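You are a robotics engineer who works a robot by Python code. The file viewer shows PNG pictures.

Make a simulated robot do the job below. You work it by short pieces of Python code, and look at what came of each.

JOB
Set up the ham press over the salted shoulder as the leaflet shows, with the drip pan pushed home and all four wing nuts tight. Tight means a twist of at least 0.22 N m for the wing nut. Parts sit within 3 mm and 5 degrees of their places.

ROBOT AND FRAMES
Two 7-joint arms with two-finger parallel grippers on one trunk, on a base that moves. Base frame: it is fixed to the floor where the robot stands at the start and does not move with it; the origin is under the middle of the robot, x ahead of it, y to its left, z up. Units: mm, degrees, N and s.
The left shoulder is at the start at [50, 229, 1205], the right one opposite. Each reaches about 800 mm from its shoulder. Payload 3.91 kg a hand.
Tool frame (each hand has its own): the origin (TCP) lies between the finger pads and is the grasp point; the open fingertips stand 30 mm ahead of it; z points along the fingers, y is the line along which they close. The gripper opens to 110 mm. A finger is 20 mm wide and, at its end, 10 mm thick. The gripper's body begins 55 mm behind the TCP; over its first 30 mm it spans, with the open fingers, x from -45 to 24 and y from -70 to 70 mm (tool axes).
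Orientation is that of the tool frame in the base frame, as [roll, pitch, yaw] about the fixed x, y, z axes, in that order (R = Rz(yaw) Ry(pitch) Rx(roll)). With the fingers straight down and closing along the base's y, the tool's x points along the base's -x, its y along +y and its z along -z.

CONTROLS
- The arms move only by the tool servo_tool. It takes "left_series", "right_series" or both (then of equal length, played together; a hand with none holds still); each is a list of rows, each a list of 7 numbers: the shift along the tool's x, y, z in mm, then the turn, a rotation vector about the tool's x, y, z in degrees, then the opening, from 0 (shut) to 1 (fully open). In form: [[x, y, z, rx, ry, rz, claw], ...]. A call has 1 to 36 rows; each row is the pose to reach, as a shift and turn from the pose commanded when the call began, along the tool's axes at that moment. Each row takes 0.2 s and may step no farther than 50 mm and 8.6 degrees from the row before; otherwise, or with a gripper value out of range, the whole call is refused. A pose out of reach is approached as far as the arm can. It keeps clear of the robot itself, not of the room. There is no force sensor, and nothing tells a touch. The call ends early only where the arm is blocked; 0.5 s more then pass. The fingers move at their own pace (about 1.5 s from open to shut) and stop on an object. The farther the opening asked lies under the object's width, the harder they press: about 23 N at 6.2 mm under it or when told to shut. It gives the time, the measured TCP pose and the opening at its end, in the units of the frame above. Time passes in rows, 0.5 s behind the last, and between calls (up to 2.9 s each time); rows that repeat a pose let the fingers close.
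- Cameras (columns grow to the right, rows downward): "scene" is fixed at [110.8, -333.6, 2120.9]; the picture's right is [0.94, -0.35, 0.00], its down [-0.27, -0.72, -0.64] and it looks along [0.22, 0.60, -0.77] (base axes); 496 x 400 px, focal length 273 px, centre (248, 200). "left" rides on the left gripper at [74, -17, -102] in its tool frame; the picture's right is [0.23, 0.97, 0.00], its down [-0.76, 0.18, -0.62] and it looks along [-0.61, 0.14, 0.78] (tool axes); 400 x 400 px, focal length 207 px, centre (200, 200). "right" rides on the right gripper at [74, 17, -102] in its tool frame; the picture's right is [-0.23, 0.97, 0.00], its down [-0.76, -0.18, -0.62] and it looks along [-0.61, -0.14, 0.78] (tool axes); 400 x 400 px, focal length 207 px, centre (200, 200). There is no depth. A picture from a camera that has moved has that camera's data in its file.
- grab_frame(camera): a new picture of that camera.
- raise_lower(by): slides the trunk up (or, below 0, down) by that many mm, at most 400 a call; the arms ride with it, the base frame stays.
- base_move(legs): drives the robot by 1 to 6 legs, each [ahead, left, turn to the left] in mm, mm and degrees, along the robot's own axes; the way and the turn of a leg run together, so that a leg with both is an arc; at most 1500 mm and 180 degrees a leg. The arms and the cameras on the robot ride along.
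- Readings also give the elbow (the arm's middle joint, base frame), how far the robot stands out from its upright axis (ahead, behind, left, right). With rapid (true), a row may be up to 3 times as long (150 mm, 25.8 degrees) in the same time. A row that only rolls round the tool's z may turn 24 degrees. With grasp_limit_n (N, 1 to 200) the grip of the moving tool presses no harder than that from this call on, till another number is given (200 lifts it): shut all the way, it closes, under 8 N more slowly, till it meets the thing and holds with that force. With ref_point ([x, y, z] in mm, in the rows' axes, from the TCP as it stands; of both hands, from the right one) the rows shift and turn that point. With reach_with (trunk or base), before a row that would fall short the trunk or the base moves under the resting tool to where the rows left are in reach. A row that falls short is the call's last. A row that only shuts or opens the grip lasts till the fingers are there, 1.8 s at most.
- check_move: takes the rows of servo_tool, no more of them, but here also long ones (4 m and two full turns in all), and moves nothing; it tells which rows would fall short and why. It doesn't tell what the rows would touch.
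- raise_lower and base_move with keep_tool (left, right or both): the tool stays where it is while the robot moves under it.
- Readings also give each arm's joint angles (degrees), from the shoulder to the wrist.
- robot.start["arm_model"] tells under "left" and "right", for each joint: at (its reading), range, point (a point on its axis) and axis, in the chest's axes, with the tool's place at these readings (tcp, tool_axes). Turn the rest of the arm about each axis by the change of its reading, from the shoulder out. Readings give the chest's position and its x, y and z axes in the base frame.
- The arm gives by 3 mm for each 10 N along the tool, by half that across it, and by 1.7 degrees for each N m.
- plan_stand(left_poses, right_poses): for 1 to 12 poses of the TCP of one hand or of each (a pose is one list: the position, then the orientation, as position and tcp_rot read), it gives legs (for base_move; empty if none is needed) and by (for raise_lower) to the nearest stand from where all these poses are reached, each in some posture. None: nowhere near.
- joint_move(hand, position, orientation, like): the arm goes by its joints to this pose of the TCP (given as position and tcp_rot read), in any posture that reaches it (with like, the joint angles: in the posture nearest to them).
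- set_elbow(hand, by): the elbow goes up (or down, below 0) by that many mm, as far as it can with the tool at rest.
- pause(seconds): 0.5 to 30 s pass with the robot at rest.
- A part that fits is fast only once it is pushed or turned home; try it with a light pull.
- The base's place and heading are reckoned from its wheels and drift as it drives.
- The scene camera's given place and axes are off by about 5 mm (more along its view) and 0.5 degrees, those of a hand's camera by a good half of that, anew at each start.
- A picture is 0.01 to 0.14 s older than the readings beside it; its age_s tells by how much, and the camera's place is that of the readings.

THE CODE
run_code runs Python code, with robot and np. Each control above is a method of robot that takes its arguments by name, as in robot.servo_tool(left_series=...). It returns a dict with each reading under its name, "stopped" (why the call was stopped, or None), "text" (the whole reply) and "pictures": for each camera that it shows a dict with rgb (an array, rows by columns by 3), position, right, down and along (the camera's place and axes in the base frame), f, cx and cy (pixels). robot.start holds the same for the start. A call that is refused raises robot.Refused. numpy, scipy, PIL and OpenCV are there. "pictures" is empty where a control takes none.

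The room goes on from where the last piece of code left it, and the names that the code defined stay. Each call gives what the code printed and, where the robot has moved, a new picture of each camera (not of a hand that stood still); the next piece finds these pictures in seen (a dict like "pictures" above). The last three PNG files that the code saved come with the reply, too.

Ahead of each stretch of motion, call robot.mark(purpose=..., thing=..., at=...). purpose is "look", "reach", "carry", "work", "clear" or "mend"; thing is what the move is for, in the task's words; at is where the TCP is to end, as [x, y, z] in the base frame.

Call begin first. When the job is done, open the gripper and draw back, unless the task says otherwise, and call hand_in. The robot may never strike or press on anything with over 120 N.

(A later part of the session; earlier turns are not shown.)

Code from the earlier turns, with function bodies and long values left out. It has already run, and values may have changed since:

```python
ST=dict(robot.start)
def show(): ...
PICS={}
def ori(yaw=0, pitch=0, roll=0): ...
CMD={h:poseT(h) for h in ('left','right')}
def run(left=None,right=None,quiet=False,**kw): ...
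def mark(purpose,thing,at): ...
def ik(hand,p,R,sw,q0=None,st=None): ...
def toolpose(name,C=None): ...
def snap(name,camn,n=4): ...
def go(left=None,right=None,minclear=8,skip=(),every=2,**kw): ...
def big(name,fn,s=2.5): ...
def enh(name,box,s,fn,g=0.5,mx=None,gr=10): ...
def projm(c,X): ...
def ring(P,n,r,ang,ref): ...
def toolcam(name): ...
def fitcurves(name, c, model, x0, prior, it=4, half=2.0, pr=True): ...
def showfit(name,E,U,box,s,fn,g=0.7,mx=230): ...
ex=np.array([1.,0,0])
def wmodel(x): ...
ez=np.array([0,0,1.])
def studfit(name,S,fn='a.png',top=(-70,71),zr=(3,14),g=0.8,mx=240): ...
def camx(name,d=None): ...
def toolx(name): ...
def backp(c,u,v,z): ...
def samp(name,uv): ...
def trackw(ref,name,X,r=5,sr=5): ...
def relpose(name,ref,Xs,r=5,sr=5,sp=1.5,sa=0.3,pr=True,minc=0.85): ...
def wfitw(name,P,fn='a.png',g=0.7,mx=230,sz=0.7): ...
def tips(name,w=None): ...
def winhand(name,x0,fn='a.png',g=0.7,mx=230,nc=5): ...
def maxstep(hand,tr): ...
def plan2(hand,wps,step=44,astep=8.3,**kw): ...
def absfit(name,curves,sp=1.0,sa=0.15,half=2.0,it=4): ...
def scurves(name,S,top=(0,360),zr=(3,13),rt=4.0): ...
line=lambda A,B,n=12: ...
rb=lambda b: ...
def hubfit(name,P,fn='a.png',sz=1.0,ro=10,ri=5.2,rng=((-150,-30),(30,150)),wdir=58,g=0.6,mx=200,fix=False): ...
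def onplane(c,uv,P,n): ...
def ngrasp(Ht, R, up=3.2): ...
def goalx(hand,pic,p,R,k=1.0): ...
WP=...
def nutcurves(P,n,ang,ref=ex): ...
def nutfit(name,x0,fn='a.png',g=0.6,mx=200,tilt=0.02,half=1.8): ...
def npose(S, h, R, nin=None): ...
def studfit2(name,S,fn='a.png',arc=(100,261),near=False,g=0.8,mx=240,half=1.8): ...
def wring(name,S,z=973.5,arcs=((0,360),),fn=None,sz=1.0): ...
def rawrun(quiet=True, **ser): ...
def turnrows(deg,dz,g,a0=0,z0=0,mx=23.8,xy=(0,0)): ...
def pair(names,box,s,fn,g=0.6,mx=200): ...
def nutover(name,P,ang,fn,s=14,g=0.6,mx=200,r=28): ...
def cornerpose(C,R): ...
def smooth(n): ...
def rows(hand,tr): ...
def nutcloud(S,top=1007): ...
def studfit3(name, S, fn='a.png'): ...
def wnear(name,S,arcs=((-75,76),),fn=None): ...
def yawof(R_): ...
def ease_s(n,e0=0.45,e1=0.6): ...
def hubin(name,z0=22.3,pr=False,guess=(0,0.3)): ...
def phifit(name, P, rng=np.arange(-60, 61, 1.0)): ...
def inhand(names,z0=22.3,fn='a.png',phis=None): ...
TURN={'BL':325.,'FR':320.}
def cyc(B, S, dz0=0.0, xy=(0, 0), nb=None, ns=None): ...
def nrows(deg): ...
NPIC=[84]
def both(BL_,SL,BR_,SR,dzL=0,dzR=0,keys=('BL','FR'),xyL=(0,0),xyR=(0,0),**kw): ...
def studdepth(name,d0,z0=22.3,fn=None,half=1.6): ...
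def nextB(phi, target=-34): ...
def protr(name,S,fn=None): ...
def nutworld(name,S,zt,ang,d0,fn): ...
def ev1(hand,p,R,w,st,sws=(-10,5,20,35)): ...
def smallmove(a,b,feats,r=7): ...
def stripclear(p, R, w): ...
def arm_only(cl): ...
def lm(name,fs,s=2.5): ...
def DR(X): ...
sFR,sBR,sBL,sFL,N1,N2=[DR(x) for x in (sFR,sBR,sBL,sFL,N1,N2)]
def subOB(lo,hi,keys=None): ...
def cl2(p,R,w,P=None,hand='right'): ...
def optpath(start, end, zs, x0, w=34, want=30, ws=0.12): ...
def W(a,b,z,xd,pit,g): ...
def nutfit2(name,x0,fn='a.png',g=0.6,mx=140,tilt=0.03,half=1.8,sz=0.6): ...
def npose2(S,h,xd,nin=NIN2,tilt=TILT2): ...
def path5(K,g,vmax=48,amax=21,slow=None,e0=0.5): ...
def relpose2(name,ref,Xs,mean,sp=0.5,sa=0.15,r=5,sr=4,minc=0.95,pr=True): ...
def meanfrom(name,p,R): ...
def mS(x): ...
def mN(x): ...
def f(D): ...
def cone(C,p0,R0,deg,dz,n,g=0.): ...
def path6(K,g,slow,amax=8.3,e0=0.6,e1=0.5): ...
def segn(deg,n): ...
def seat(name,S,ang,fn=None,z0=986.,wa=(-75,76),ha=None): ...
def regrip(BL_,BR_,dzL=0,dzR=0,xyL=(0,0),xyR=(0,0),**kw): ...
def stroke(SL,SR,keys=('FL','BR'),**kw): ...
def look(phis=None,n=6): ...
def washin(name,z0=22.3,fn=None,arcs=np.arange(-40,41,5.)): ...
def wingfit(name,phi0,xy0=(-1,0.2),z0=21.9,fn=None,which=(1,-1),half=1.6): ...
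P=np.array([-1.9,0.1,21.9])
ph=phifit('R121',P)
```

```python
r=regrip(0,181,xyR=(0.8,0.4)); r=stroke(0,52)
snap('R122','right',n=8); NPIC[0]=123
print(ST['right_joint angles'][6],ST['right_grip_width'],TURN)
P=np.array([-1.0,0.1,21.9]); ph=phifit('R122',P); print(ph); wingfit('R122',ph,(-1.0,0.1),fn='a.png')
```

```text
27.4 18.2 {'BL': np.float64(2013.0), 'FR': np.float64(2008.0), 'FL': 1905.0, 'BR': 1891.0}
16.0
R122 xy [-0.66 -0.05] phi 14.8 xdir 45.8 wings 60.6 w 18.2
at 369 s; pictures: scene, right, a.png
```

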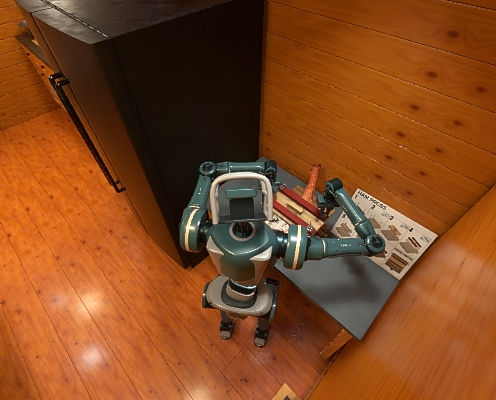

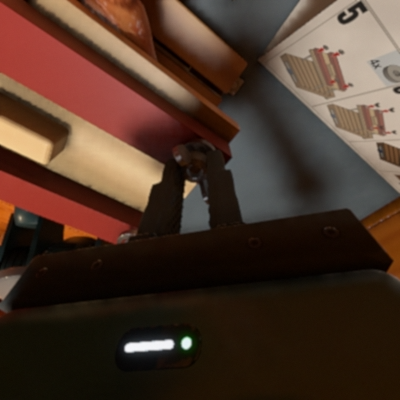

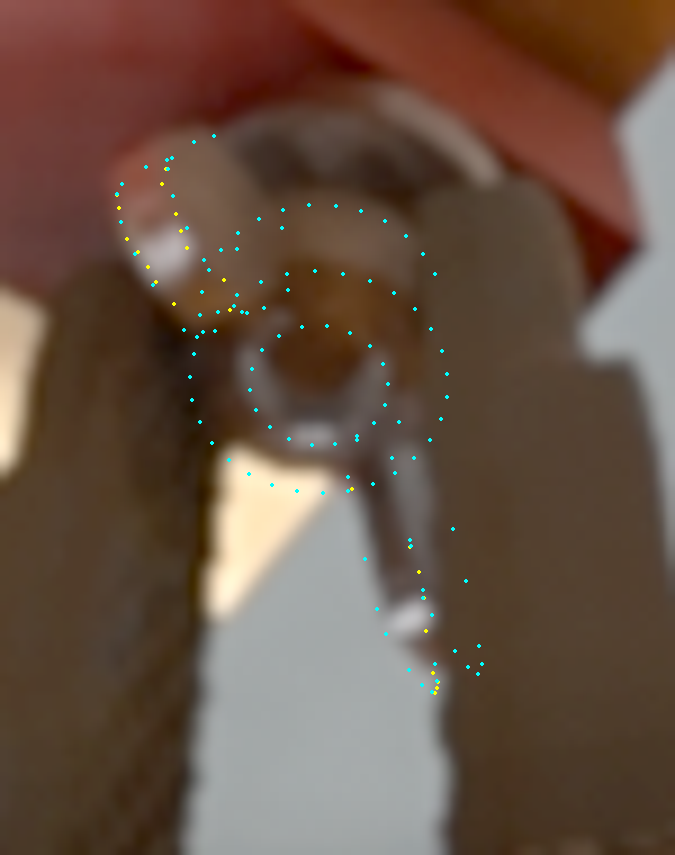

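```python
r=stroke(12,18)
snap('L123','left',n=8); snap('R123','right',n=8); NPIC[0]=124; show()
wingfit('L123',34,(-1.5,0.4),fn='a.png'); wingfit('R123',33,(0.3,0.0),fn='b.png')
```

```text
t 369.3 stopped None base [329.75  55.12] 32.6 chest z 1141.7 out [475.0, 295.0, 295.0, 594.0]
left [ 717.94  240.64 1008.2 ] [ 179.8    0.1 -144.6] w 18.8 elb [ 502.92  448.86 1177.  ] q [96.3, 5.4, -87.3, 85.2, -84.2, 93.9, -97.0]
right [ 829.95  -44.81 1008.5 ] [-179.9    0.2   28.3] w 18.5 elb [ 725.92 -314.78 1114.9 ] q [64.9, 75.9, -50.4, 118.3, -87.9, 106.2, 44.9]
L123 xy [-0.56 -0.63] phi 33.6 xdir 215.4 wings 69.0 w 18.8
R123 xy [-0.25  0.13] phi 34.1 xdir 28.3 wings 62.4 w 18.5
at 369 s; pictures: scene, right, left, a.png, b.png
```

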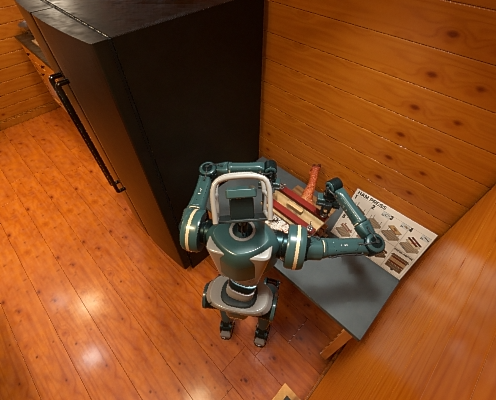

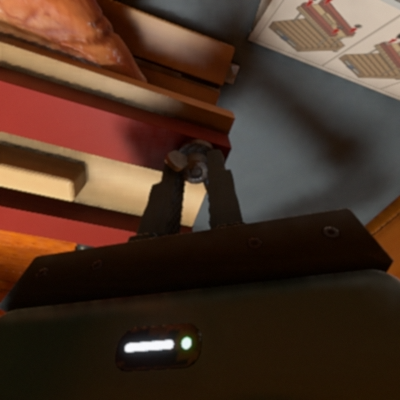

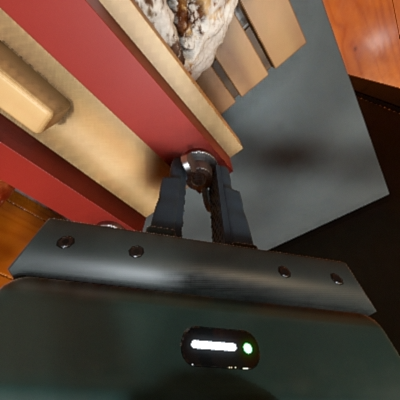

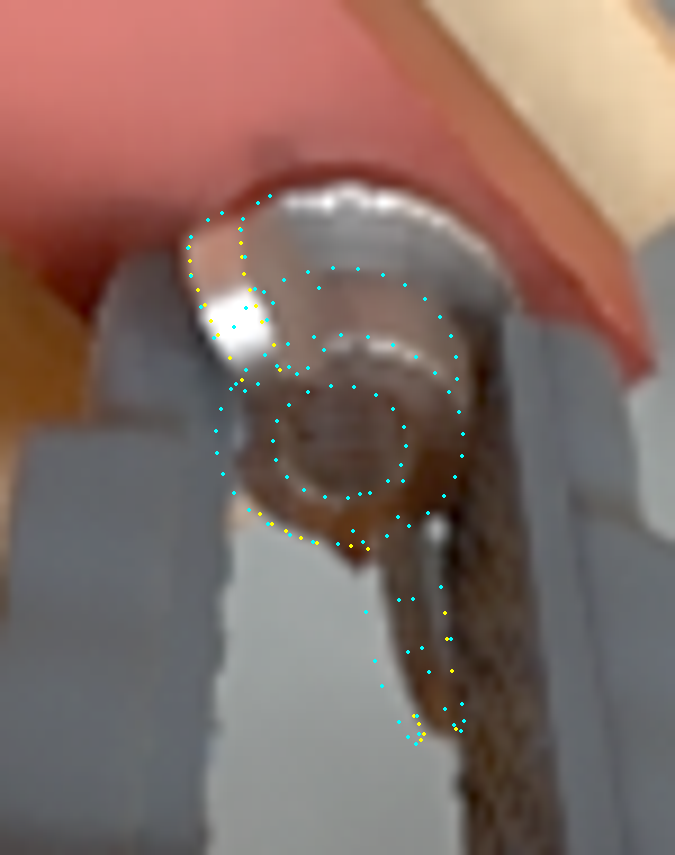

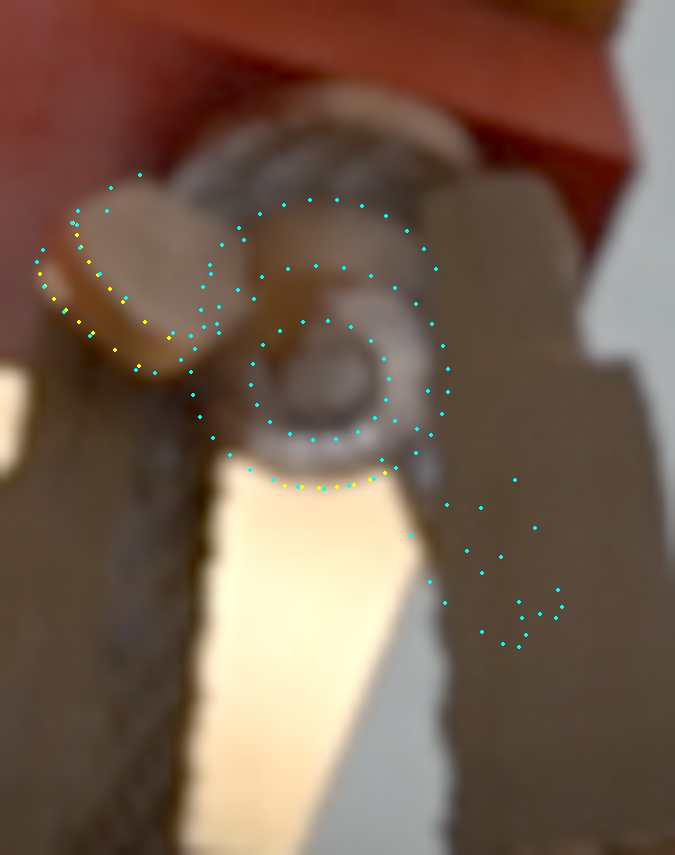

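```python
for h in CMD: print(h,CMD[h][0],round(yawof(CMD[h][1])+180,2)%360)
seat('L119',sBL+[0.5,0.5,0],96,'a.png',wa=(-80,60)); seat('R121',sFR+[0.5,0.5,0],37,'b.png')
pl,Rl=CMD['left']; pr,Rr=CMD['right']; gO=0.42
tBL=np.array([835.0,239.3,1010.5]); tFR=np.array([713.7,-42.0,1010.5])
def hop(h,t,xd):
    p,R_=CMD[h]; x0=(yawof(R_)+180)%360; xd=x0+(xd-x0+180)%360-180
    K=np.array([[*p,x0,0],[p[0],p[1],1030,x0,0],[*(p*0.8+t*0.2)[:2],1044,x0+(xd-x0)*.2,0],[*(p*0.2+t*0.8)[:2],1044,x0+(xd-x0)*.8,0],[t[0],t[1],1030,xd,0],[*t,xd,0]])
    return path6(K,gO,[20,26,34,26,18])
tl=hop('left',tBL,253.5); tr=hop('right',tFR,14.5)
print(len(tl),len(tr),[t[0].round().tolist() for t in tl],[t[0].round().tolist() for t in tr])
print(robot.check_move(left_series=rows('left',tl),right_series=rows('right',tr[:len(tl)]+[tr[-1]]*(len(tl)-len(tr))))['text'])
for sw in (-30,-15,0,15): 
    q,P_,e,m=ik('right',tFR,ori(14.5-180,0,0),sw); print(sw,q.round(),round(e,1),P_[3].round())
```

```text
left [ 718.56  240.82 1008.41] 215.0
right [ 829.18  -45.54 1008.2 ] 27.83
L119 hub [836.4 239.3 986. ] washer side/below [ 0.89 12.92] stud depth [2.31] view tan 0.86 dir [-0.74 -0.67  0.  ]
R121 hub [713.1 -42.1 986. ] washer side/below [ 0.61 11.96] stud depth [1.98] view tan 1.04 dir [ 0.8 -0.6  0. ]
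9 8 [[719.0, 241.0, 1019.0], [724.0, 241.0, 1037.0], [745.0, 240.0, 1044.0], [767.0, 240.0, 1044.0], [789.0, 240.0, 1044.0], [811.0, 240.0, 1044.0], [831.0, 239.0, 1035.0], [835.0, 239.0, 1018.0], [835.0, 239.0, 1010.0]] [[829.0, -46.0, 1019.0], [823.0, -45.0, 1038.0], [799.0, -45.0, 1044.0], [770.0, -44.0, 1044.0], [741.0, -43.0, 1044.0], [718.0, -42.0, 1036.0], [714.0, -42.0, 1019.0], [714.0, -42.0, 1010.0]]
every row is in reach
-30 [ 35.  64. -12. 142. -84. 122.  82.] 0.0 [ 723. -295. 1038.]
-15 [ 50.  77. -32. 142. -80. 108.  80.] 0.0 [ 716. -327. 1104.]
0 [ 130.   82. -117.  142.  -76.   94.   77.] 0.0 [ 701. -341. 1174.]
15 [ 170.   71. -161.  142.  -72.   80.   73.] 0.0 [ 681. -338. 1245.]
at 369 s; pictures: scene, a.png, b.png
```

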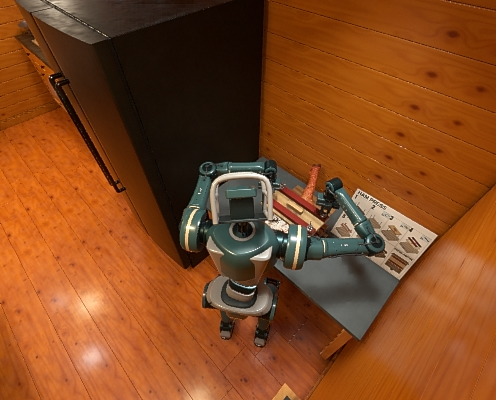

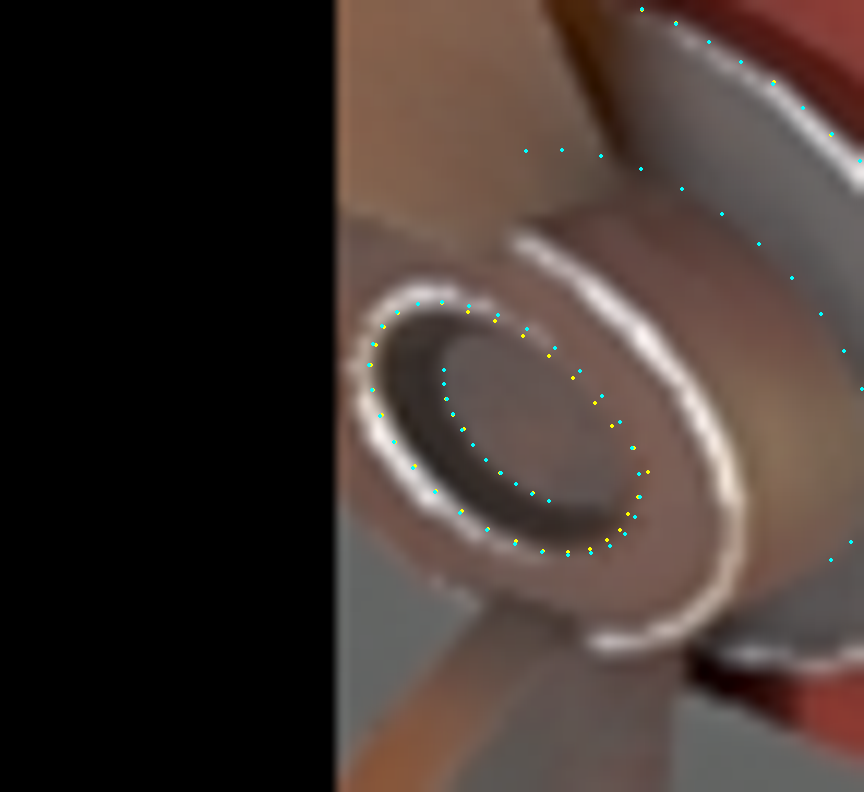

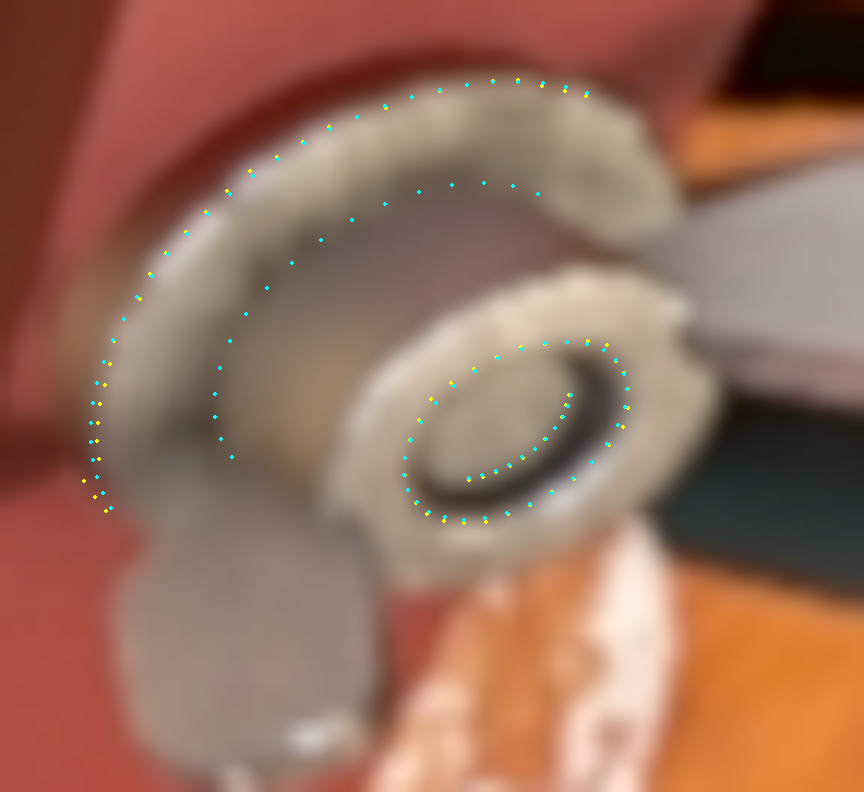

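```python
mark('clear','wing nuts',CMD['left'][0])
r=rawrun(left=[[0,0,0,0,0,0,gO]],right=[[0,0,0,0,0,0,gO]],quiet=False)
snap('L124','left',n=8); snap('R124','right',n=8); NPIC[0]=125
smallmove('L123','L124',[(243,147,941),(232,168,967),(305,53,818),(268,79,818),(240,103,818),(388,195,760),(40,133,1000),(66,105,945),(215,70,900),(200,30,890),(228,15,890),(355,78,400)])
smallmove('R123','R124',[(248,40,765),(236,46,818),(234,114,941),(236,70,765),(86,161,945),(74,198,1000),(140,78,900),(300,20,790),(375,55,790),(340,40,790),(231,146,967)])
wingfit('L124',34,(-1.0,0.2),fn='a.png'); wingfit('R124',34,(0.,0.0),fn='b.png')
```

```text
t 370.1 stopped None base [329.75  55.12] 32.6 chest z 1141.7 out [475.0, 295.0, 295.0, 594.0]
left [ 717.94  240.64 1008.2 ] [ 179.9    0.2 -145.1] w 45.9 elb [ 502.92  448.86 1177.  ] q [96.3, 5.4, -87.3, 85.2, -84.2, 93.9, -97.5]
right [ 829.85  -44.77 1008.5 ] [-179.8    0.2   27.7] w 46.6 elb [ 725.92 -314.78 1114.9 ] q [64.9, 75.9, -50.4, 118.3, -87.9, 106.2, 45.4]
L123 L124 move (tool frame) [ 0.05 -0.02  0.01 -0.02 -0.07  0.62] sd [0.12 0.09 0.16 0.04 0.05 0.04] rms 7.18
  shifts [[0.03, -0.43], [-3.03, 1.16], [-0.04, -1.98], [-0.27, -0.97], [-0.23, -0.42], [2.28, -1.78], [0.36, 1.7], [-0.19, 1.47], [-0.51, -0.36], [-1.08, -0.09], [-1.24, -0.68], [0.6, -2.42]]
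R123 R124 move (tool frame) [ 0.03  0.05 -0.17  0.01 -0.02  0.82] sd [0.15 0.2  0.19 0.05 0.06 0.03] rms 15.42
  shifts [[-0.83, -1.01], [-0.66, -0.47], [-0.17, -0.46], [-0.46, -0.56], [0.62, 1.19], [1.13, 1.29], [-0.55, 0.9], [-0.73, -2.02], [0.69, -3.14], [0.02, -2.64], [-0.95, -7.72]]
L124 xy [-0.63  0.24] phi 36.7 xdir 215.0 wings 71.6 w 45.9
R124 xy [-0.26 -0.21] phi 33.8 xdir 27.8 wings 61.6 w 46.6
at 370 s; pictures: scene, right, left, a.png, b.png
```

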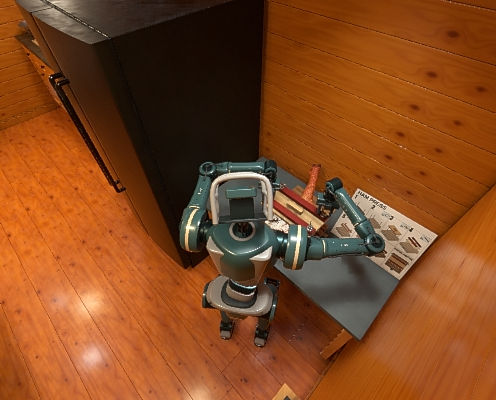

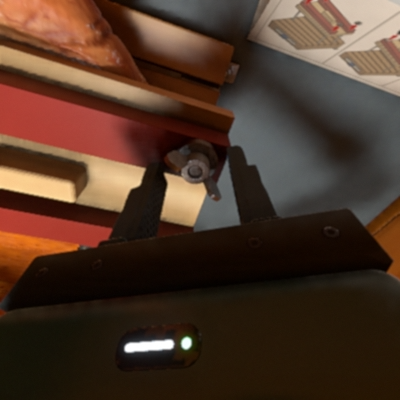

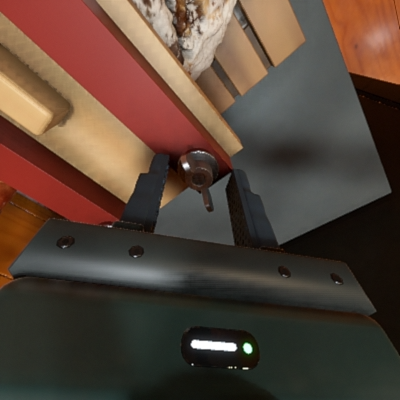

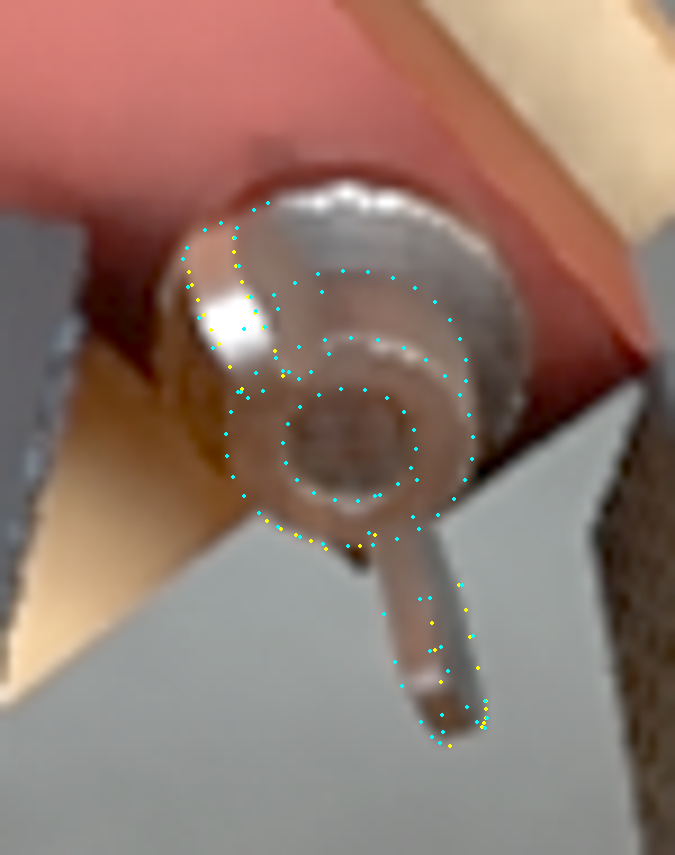

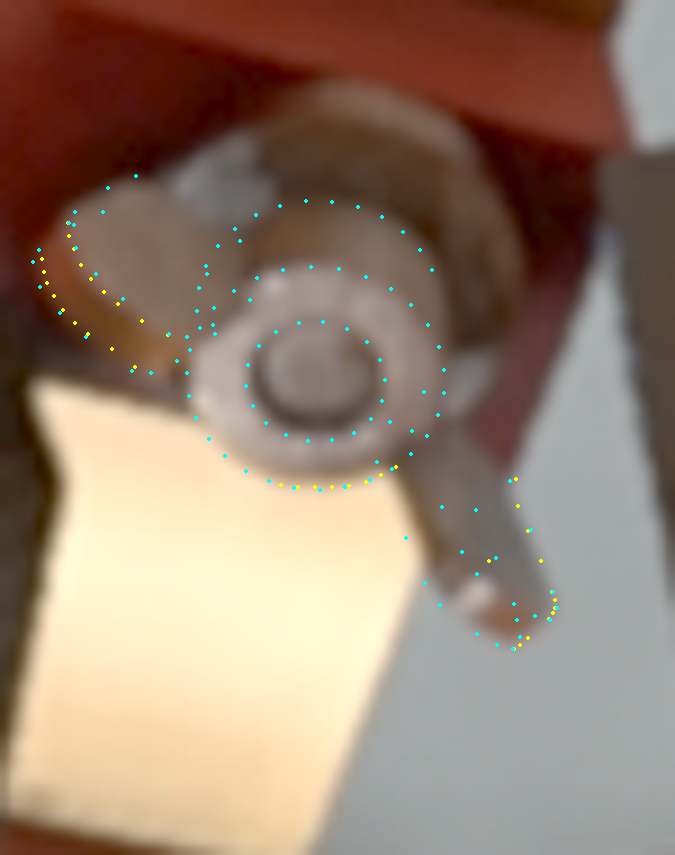

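```python
tl=hop('left',tBL+[0,0,-1.5],252.5); tr=hop('right',tFR+[0,0,-1.5],13.5)
print(maxstep('left',tl),maxstep('right',tr),[t[0].round().tolist() for t in tl],[t[0].round().tolist() for t in tr])
mark('reach','wing nuts',tBL)
run(left=tl,right=tr)
snap('L125','left',n=8); snap('R125','right',n=8); NPIC[0]=126
for nm,fn in (('L125','a.png'),('R125','b.png')):
    xy=hubin(nm,22.3); print(xy); wingfit(nm,23,tuple(np.clip(xy,-2,2)),z0=22.3,fn=fn)
```

```text
(np.float64(22.61706832484277), np.float64(7.283050616251365)) (np.float64(29.800011520329054), np.float64(3.6957194535496867)) [[719.0, 241.0, 1019.0], [724.0, 241.0, 1037.0], [745.0, 240.0, 1044.0], [768.0, 240.0, 1044.0], [790.0, 240.0, 1044.0], [813.0, 240.0, 1044.0], [833.0, 239.0, 1034.0], [835.0, 239.0, 1017.0], [835.0, 239.0, 1009.0]] [[829.0, -46.0, 1019.0], [823.0, -45.0, 1038.0], [799.0, -45.0, 1044.0], [769.0, -44.0, 1044.0], [740.0, -43.0, 1044.0], [717.0, -42.0, 1035.0], [714.0, -42.0, 1017.0], [714.0, -42.0, 1009.0]]
t 372.4 stopped None base [329.75  55.12] 32.6 chest z 1141.7 out [581.0, 295.0, 295.0, 597.0]
left [ 834.79  241.46 1008.  ] [ 179.9    0.  -107.7] w 45.9 elb [ 550.22  332.24 1173.  ] q [96.7, -17.8, -89.7, 36.4, -84.7, 94.3, -85.9]
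right [ 714.08  -40.8  1009.7 ] [179.9  -0.1  13.7] w 46.6 elb [ 714.01 -331.77 1122.5 ] q [64.6, 80.5, -48.0, 141.7, -79.3, 103.7, 80.0]
left err [-0.21  2.16 -1.  ] [0.03, 0.1, -0.2]
right err [0.38 1.2  0.7 ] [-0.07, -0.12, 0.2]
[0.32 0.13]
L125 xy [0.31 0.26] phi 23.8 xdir 252.3 wings 96.1 w 45.9
[-1.45  1.7 ]
R125 xy [-1.59  1.68] phi 22.3 xdir 13.6 wings 35.9 w 46.6
at 372 s; pictures: scene, right, left, a.png, b.png
```

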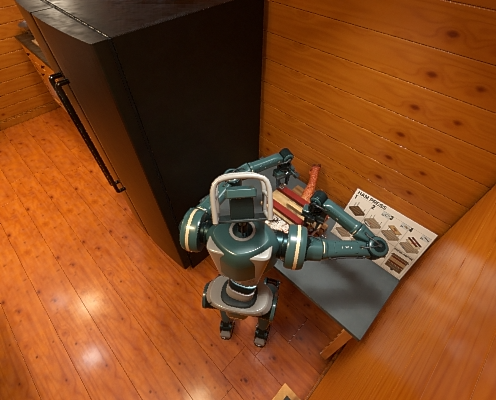

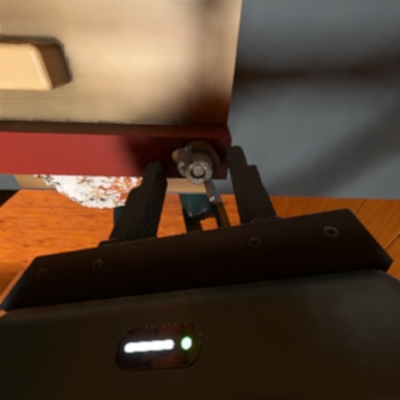

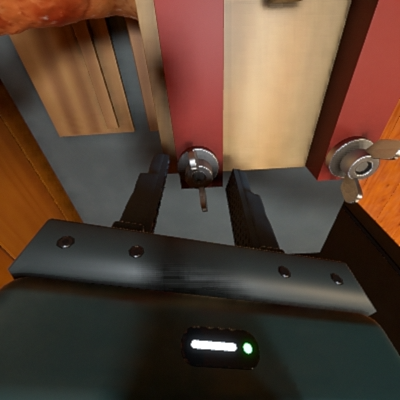

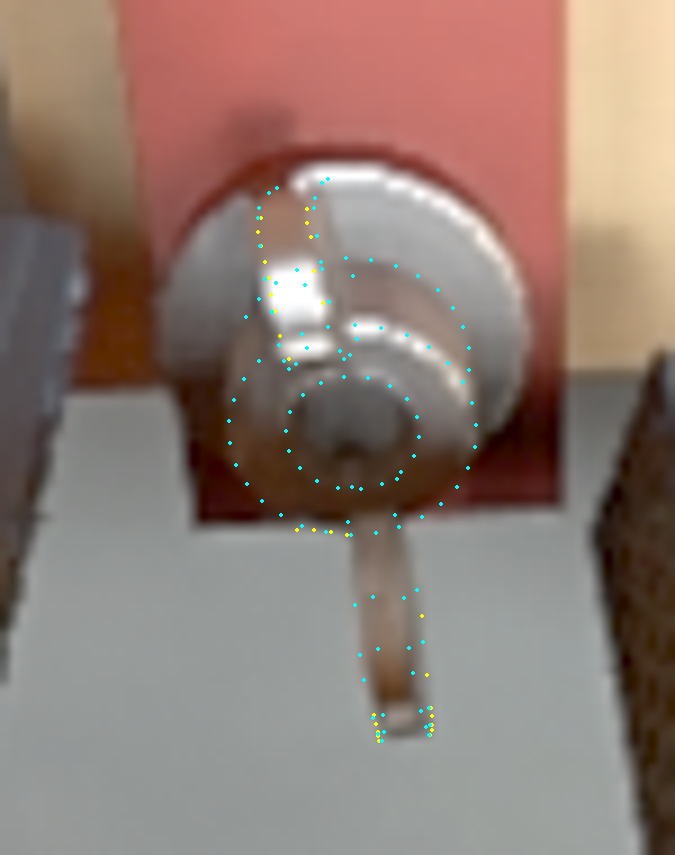

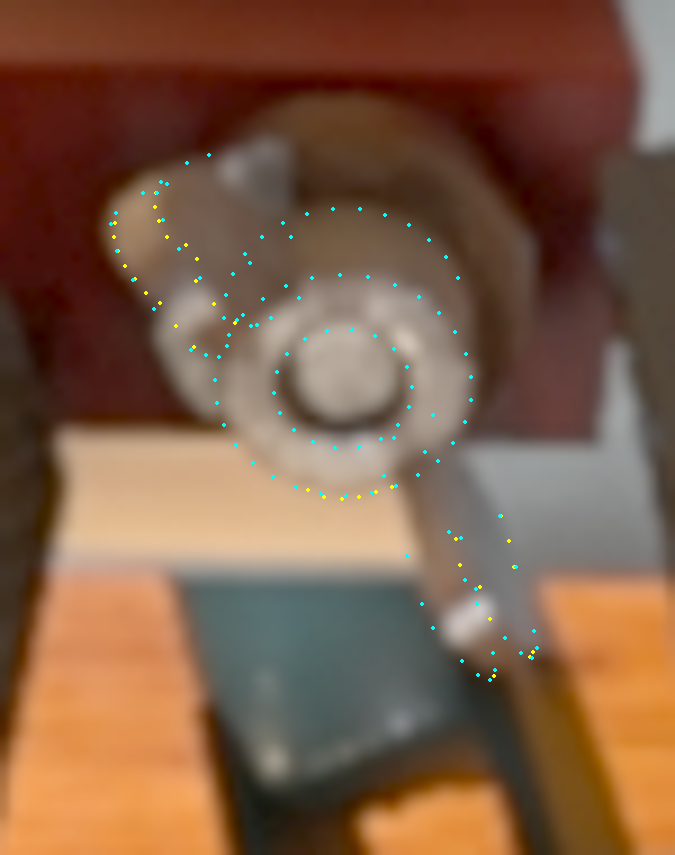

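```python
mark('work','wing nuts',CMD['left'][0])
rl=[[0.1,0.1,0,0,0,0,0.3],[0.1,0.1,0,0,0,0,0.3],[0.1,0.1,0,0,0,0,0.],[0.1,0.1,0,0,0,5,0.],[0.1,0.1,0,0,0,10,0.]]
rr=[[-1.3,1.6,0,0,0,0,0.3],[-1.3,1.6,0,0,0,0,0.3],[-1.3,1.6,0,0,0,0,0.],[-1.3,1.6,0,0,0,5.5,0.],[-1.3,1.6,0,0,0,11,0.]]
r=rawrun(left=rl[1:],right=rr[1:],quiet=False)
snap('L126','left',n=8); snap('R126','right',n=8); NPIC[0]=127
for h in CMD: print(h,round(yawof(CMD[h][1])+180,2)%360)
wingfit('L126',33,(0.2,0.2),z0=22.3,fn='a.png'); wingfit('R126',33,(-0.2,0.1),z0=22.3,fn='b.png')
```

```text
t 374.3 stopped None base [329.75  55.12] 32.6 chest z 1141.7 out [576.0, 295.0, 295.0, 598.0]
left [ 835.6  240.1 1009.2] [ 179.8   -0.2 -117.3] w 18.7 elb [ 552.12  334.23 1175.3 ] q [96.6, -18.0, -89.6, 36.0, -84.9, 94.3, -95.6]
right [ 713.29  -42.52 1011.1 ] [180.   -0.3   2.8] w 18.6 elb [ 707.69 -332.84 1126.1 ] q [64.5, 81.1, -47.8, 142.0, -79.1, 103.4, 90.4]
left 242.5
right 2.5
L126 xy [-0.07 -0.23] phi 31.6 xdir 242.7 wings 94.3 w 18.7
R126 xy [-0.15  0.69] phi 35.1 xdir 2.9 wings 38.0 w 18.6
at 374 s; pictures: scene, right, left, a.png, b.png
```

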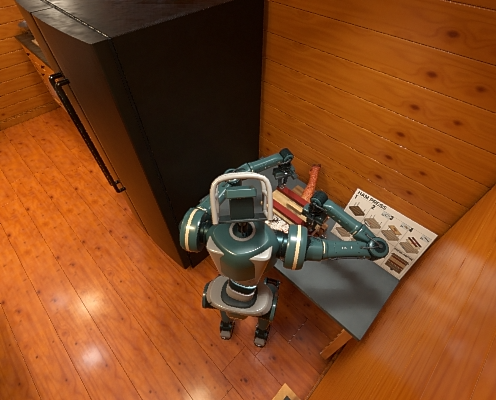

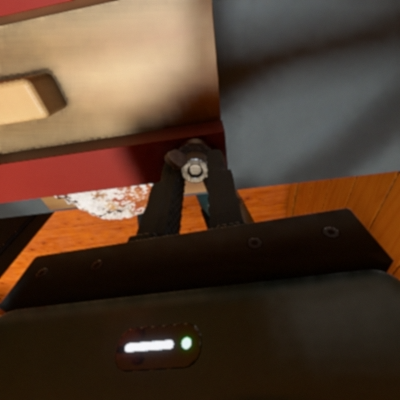

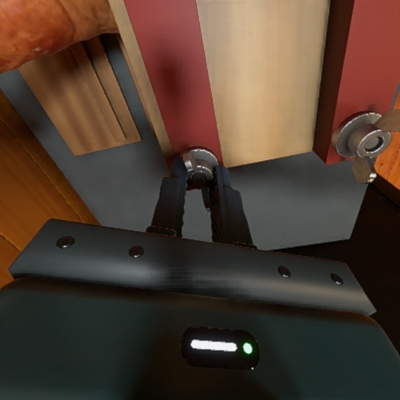

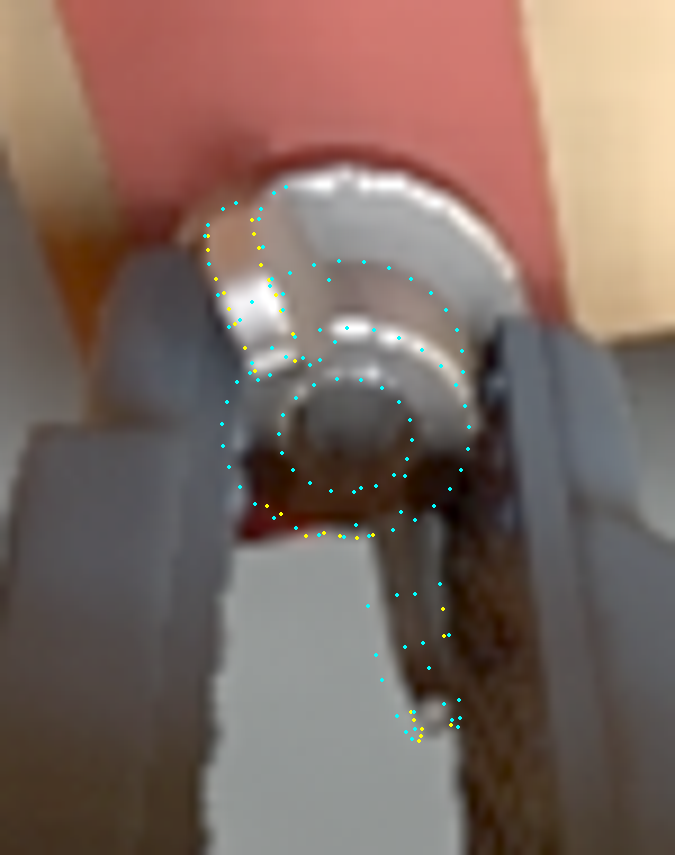

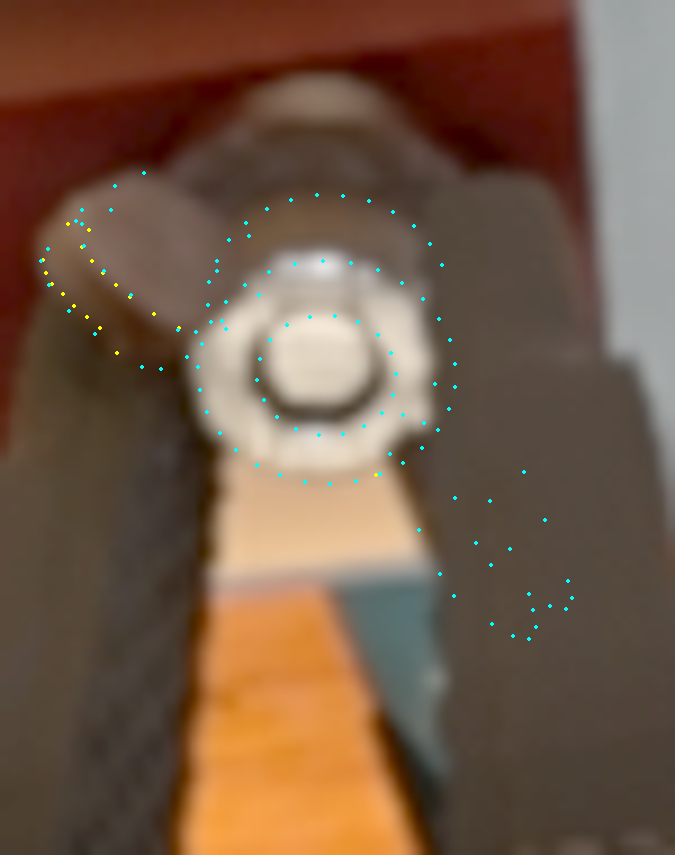

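```python
mark('clear','wing nuts',CMD['left'][0])
r=rawrun(left=[[0,0,0,0,0,0,gO]],right=[[0,0,0,0,0,0,gO]],quiet=False)
snap('L127','left',n=8); snap('R127','right',n=8); NPIC[0]=128
smallmove('L126','L127',[(77,154,765),(140,140,765),(127,136,775),(327,163,941),(314,151,941),(376,141,986),(368,176,998),(20,69,900),(100,34,850),(352,240,760),(60,25,930)])
smallmove('R126','R127',[(66,104,945),(49,115,1000),(28,77,1000),(47,71,945),(220,121,941),(70,200,890),(100,210,890),(135,205,890),(42,200,941)])
wingfit('L127',33,(0.2,0.2),z0=22.3,fn='a.png'); wingfit('R127',33,(0.,0.1),z0=22.3,fn='b.png')
seat('L127',np.array([718.5,241,984.]),70,'c.png',wa=(-80,60))
```

```text
t 375.0 stopped None base [329.75  55.12] 32.6 chest z 1141.7 out [576.0, 295.0, 295.0, 598.0]
left [ 835.65  240.19 1009.2 ] [ 179.8   -0.2 -117.3] w 45.5 elb [ 552.12  334.23 1175.3 ] q [96.6, -18.0, -89.6, 36.1, -84.9, 94.3, -95.6]
right [ 713.29  -42.52 1011.1 ] [180.   -0.2   2.4] w 46.6 elb [ 712.57 -337.81 1127.1 ] q [64.5, 81.2, -47.8, 142.0, -79.0, 103.4, 90.9]
L126 L127 move (tool frame) [-0.11  0.05  0.01  0.02  0.04  0.66] sd [0.05 0.08 0.06 0.02 0.03 0.02] rms 1.0
  shifts [[1.08, 1.33], [0.65, 0.87], [0.57, 0.85], [0.55, -1.3], [0.33, -1.36], [0.71, -2.03], [0.98, -1.89], [0.59, 2.23], [-0.64, 1.4], [2.39, -1.09], [-0.83, 2.06]]
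R126 R127 move (tool frame) [ 0.12  0.   -0.3  -0.04  0.04  0.83] sd [0.08 0.12 0.14 0.06 0.08 0.04] rms 11.17
  shifts [[0.18, 2.14], [0.3, 2.39], [0.08, 2.77], [0.5, 2.97], [-0.31, -0.39], [1.77, 1.39], [1.71, 1.02], [-0.67, 4.94], [2.61, 1.76]]
L127 xy [0.03 0.32] phi 33.6 xdir 242.7 wings 96.3 w 45.5
R127 xy [ 1.26 -0.1 ] phi 33.9 xdir 2.5 wings 36.4 w 46.6
L127 hub [718.2 241.9 986. ] washer side/below [ 0.37 13.88] stud depth [2.08] view tan 0.99 dir [ 0.77 -0.64  0.  ]
at 375 s; pictures: scene, right, left, a.png, b.png, c.png
```

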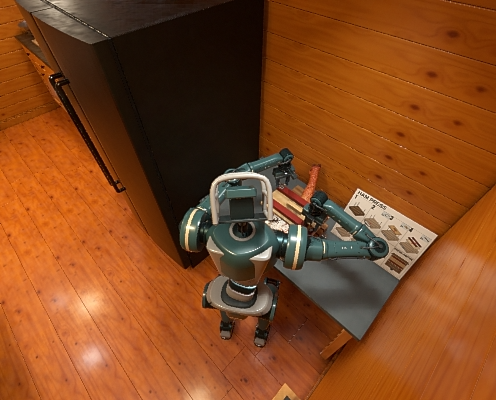

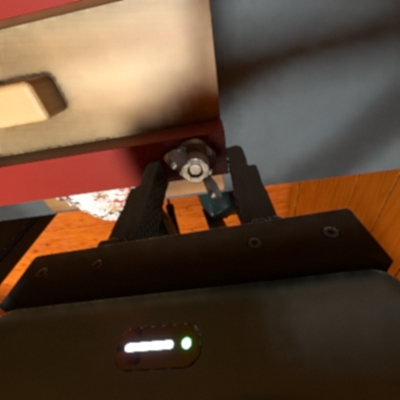

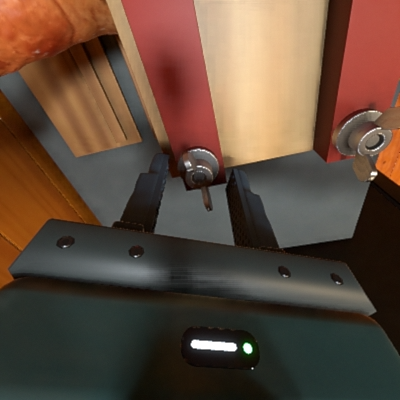

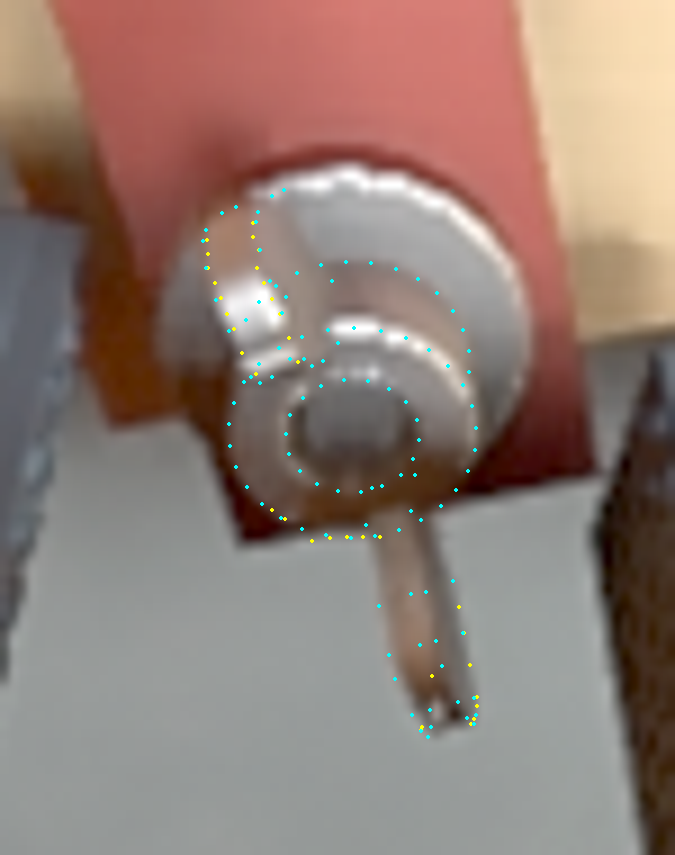

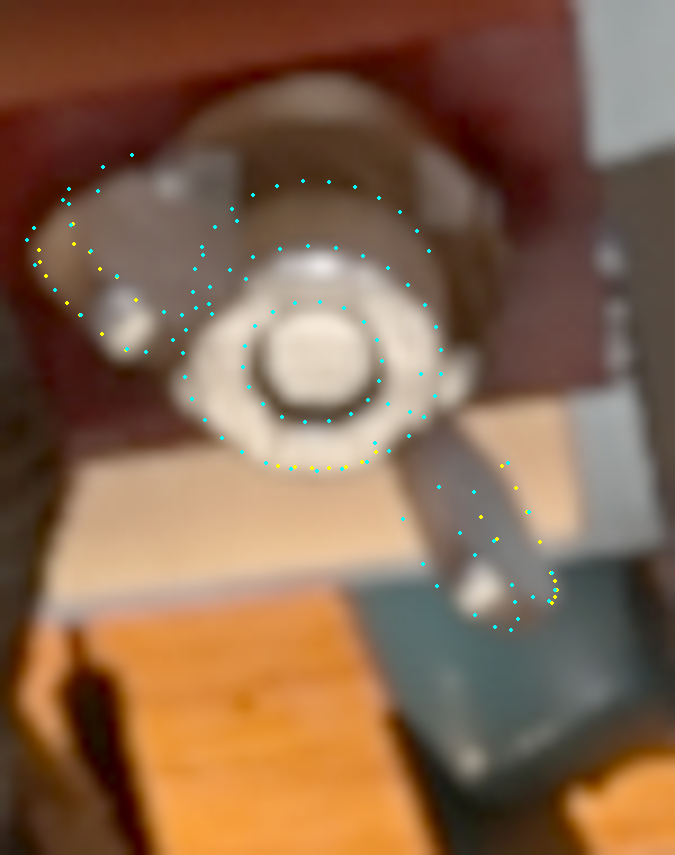

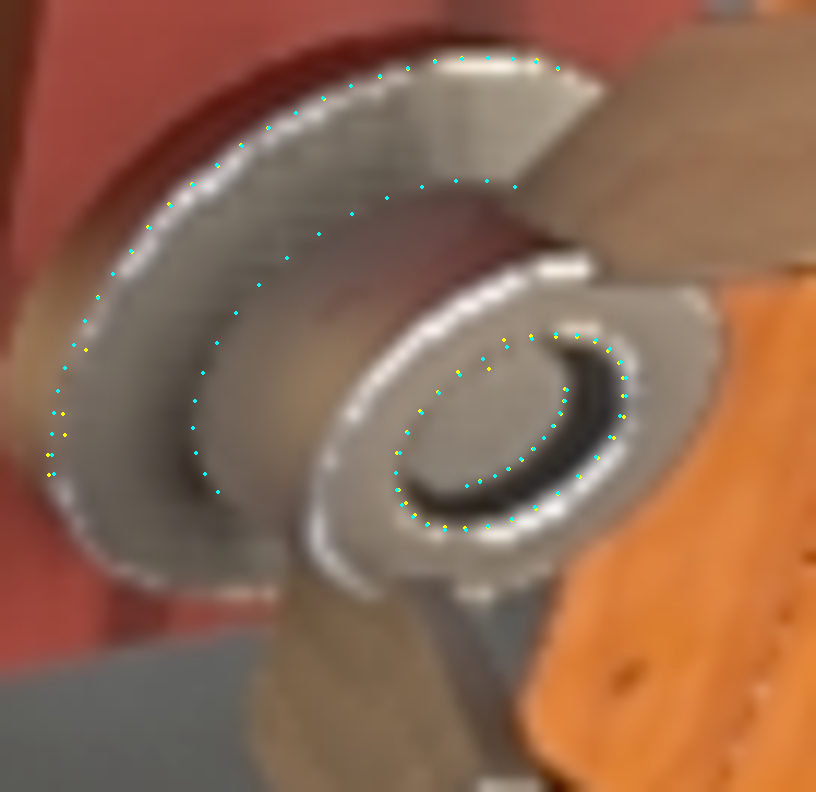

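```python
pl,Rl=CMD['left']; pr,Rr=CMD['right']
tl=plan2('left',[(pl+[0,0,45],Rl,gO),([715,345,1130],Rl,1.0)],blend=20)
tr=plan2('right',[(pr+[2,0,45],Rr,gO),([770,-130,1130],Rr,1.0)],blend=20,n=len(tl))
print([t[0].round().tolist() for t in tl],[t[0].round().tolist() for t in tr])
mark('clear','wing nuts',tl[-1][0])
go(left=tl,right=tr,minclear=10,skip=[('fing','nuts'),('fing','bars'),('fing','studs')],every=1)
snap('L128','left',n=10); snap('R128','right',n=10); snap('S128','scene',n=10)
big('L128','l.png',2.5); big('R128','r.png',2.5); enh('S128',(235,140,440,300),6,'s.png',0.8)
```

```text
[[835.0, 239.0, 1022.0], [833.0, 241.0, 1047.0], [814.0, 257.0, 1067.0], [790.0, 279.0, 1082.0], [766.0, 300.0, 1098.0], [742.0, 321.0, 1113.0], [723.0, 338.0, 1125.0], [715.0, 345.0, 1130.0]] [[713.0, -44.0, 1019.0], [714.0, -44.0, 1039.0], [721.0, -53.0, 1062.0], [733.0, -72.0, 1079.0], [745.0, -91.0, 1095.0], [757.0, -109.0, 1112.0], [766.0, -123.0, 1124.0], [770.0, -130.0, 1130.0]]
left joint margin 4 end q [109.  15. -85.  76. -74. 104. -86.] elbow [ 457.  478. 1243.] [(50, ('fing', 'board'), [835.0, 239.0, 1022.0]), (71, ('body', 'nuts'), [835.0, 239.0, 1022.0]), (93, ('body', 'studs'), [835.0, 239.0, 1022.0]), (94, ('neck', 'nuts'), [835.0, 239.0, 1022.0])]
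right joint margin -42 end q [ 212.   80. -179.  122.  -63.  112.   65.] elbow [ 648. -376. 1199.] [(47, ('fing', 'board'), [713.0, -44.0, 1019.0]), (67, ('fing', 'ham'), [713.0, -44.0, 1019.0]), (73, ('body', 'nuts'), [713.0, -44.0, 1019.0]), (74, ('elbow', 'wall'), [770.0, -130.0, 1130.0])]
right right hand would fall short: row 6, 7, 8 (row 6: joint 6 at its end (1 is at the shoulder); short by 15.0 mm and 0.0 degrees; another posture of the arm reaches the last pose; with reach_with the robot looks for a place from which the rows are in reach)
NOT RUN
at 375 s; pictures: scene, l.png, r.png, s.png
```

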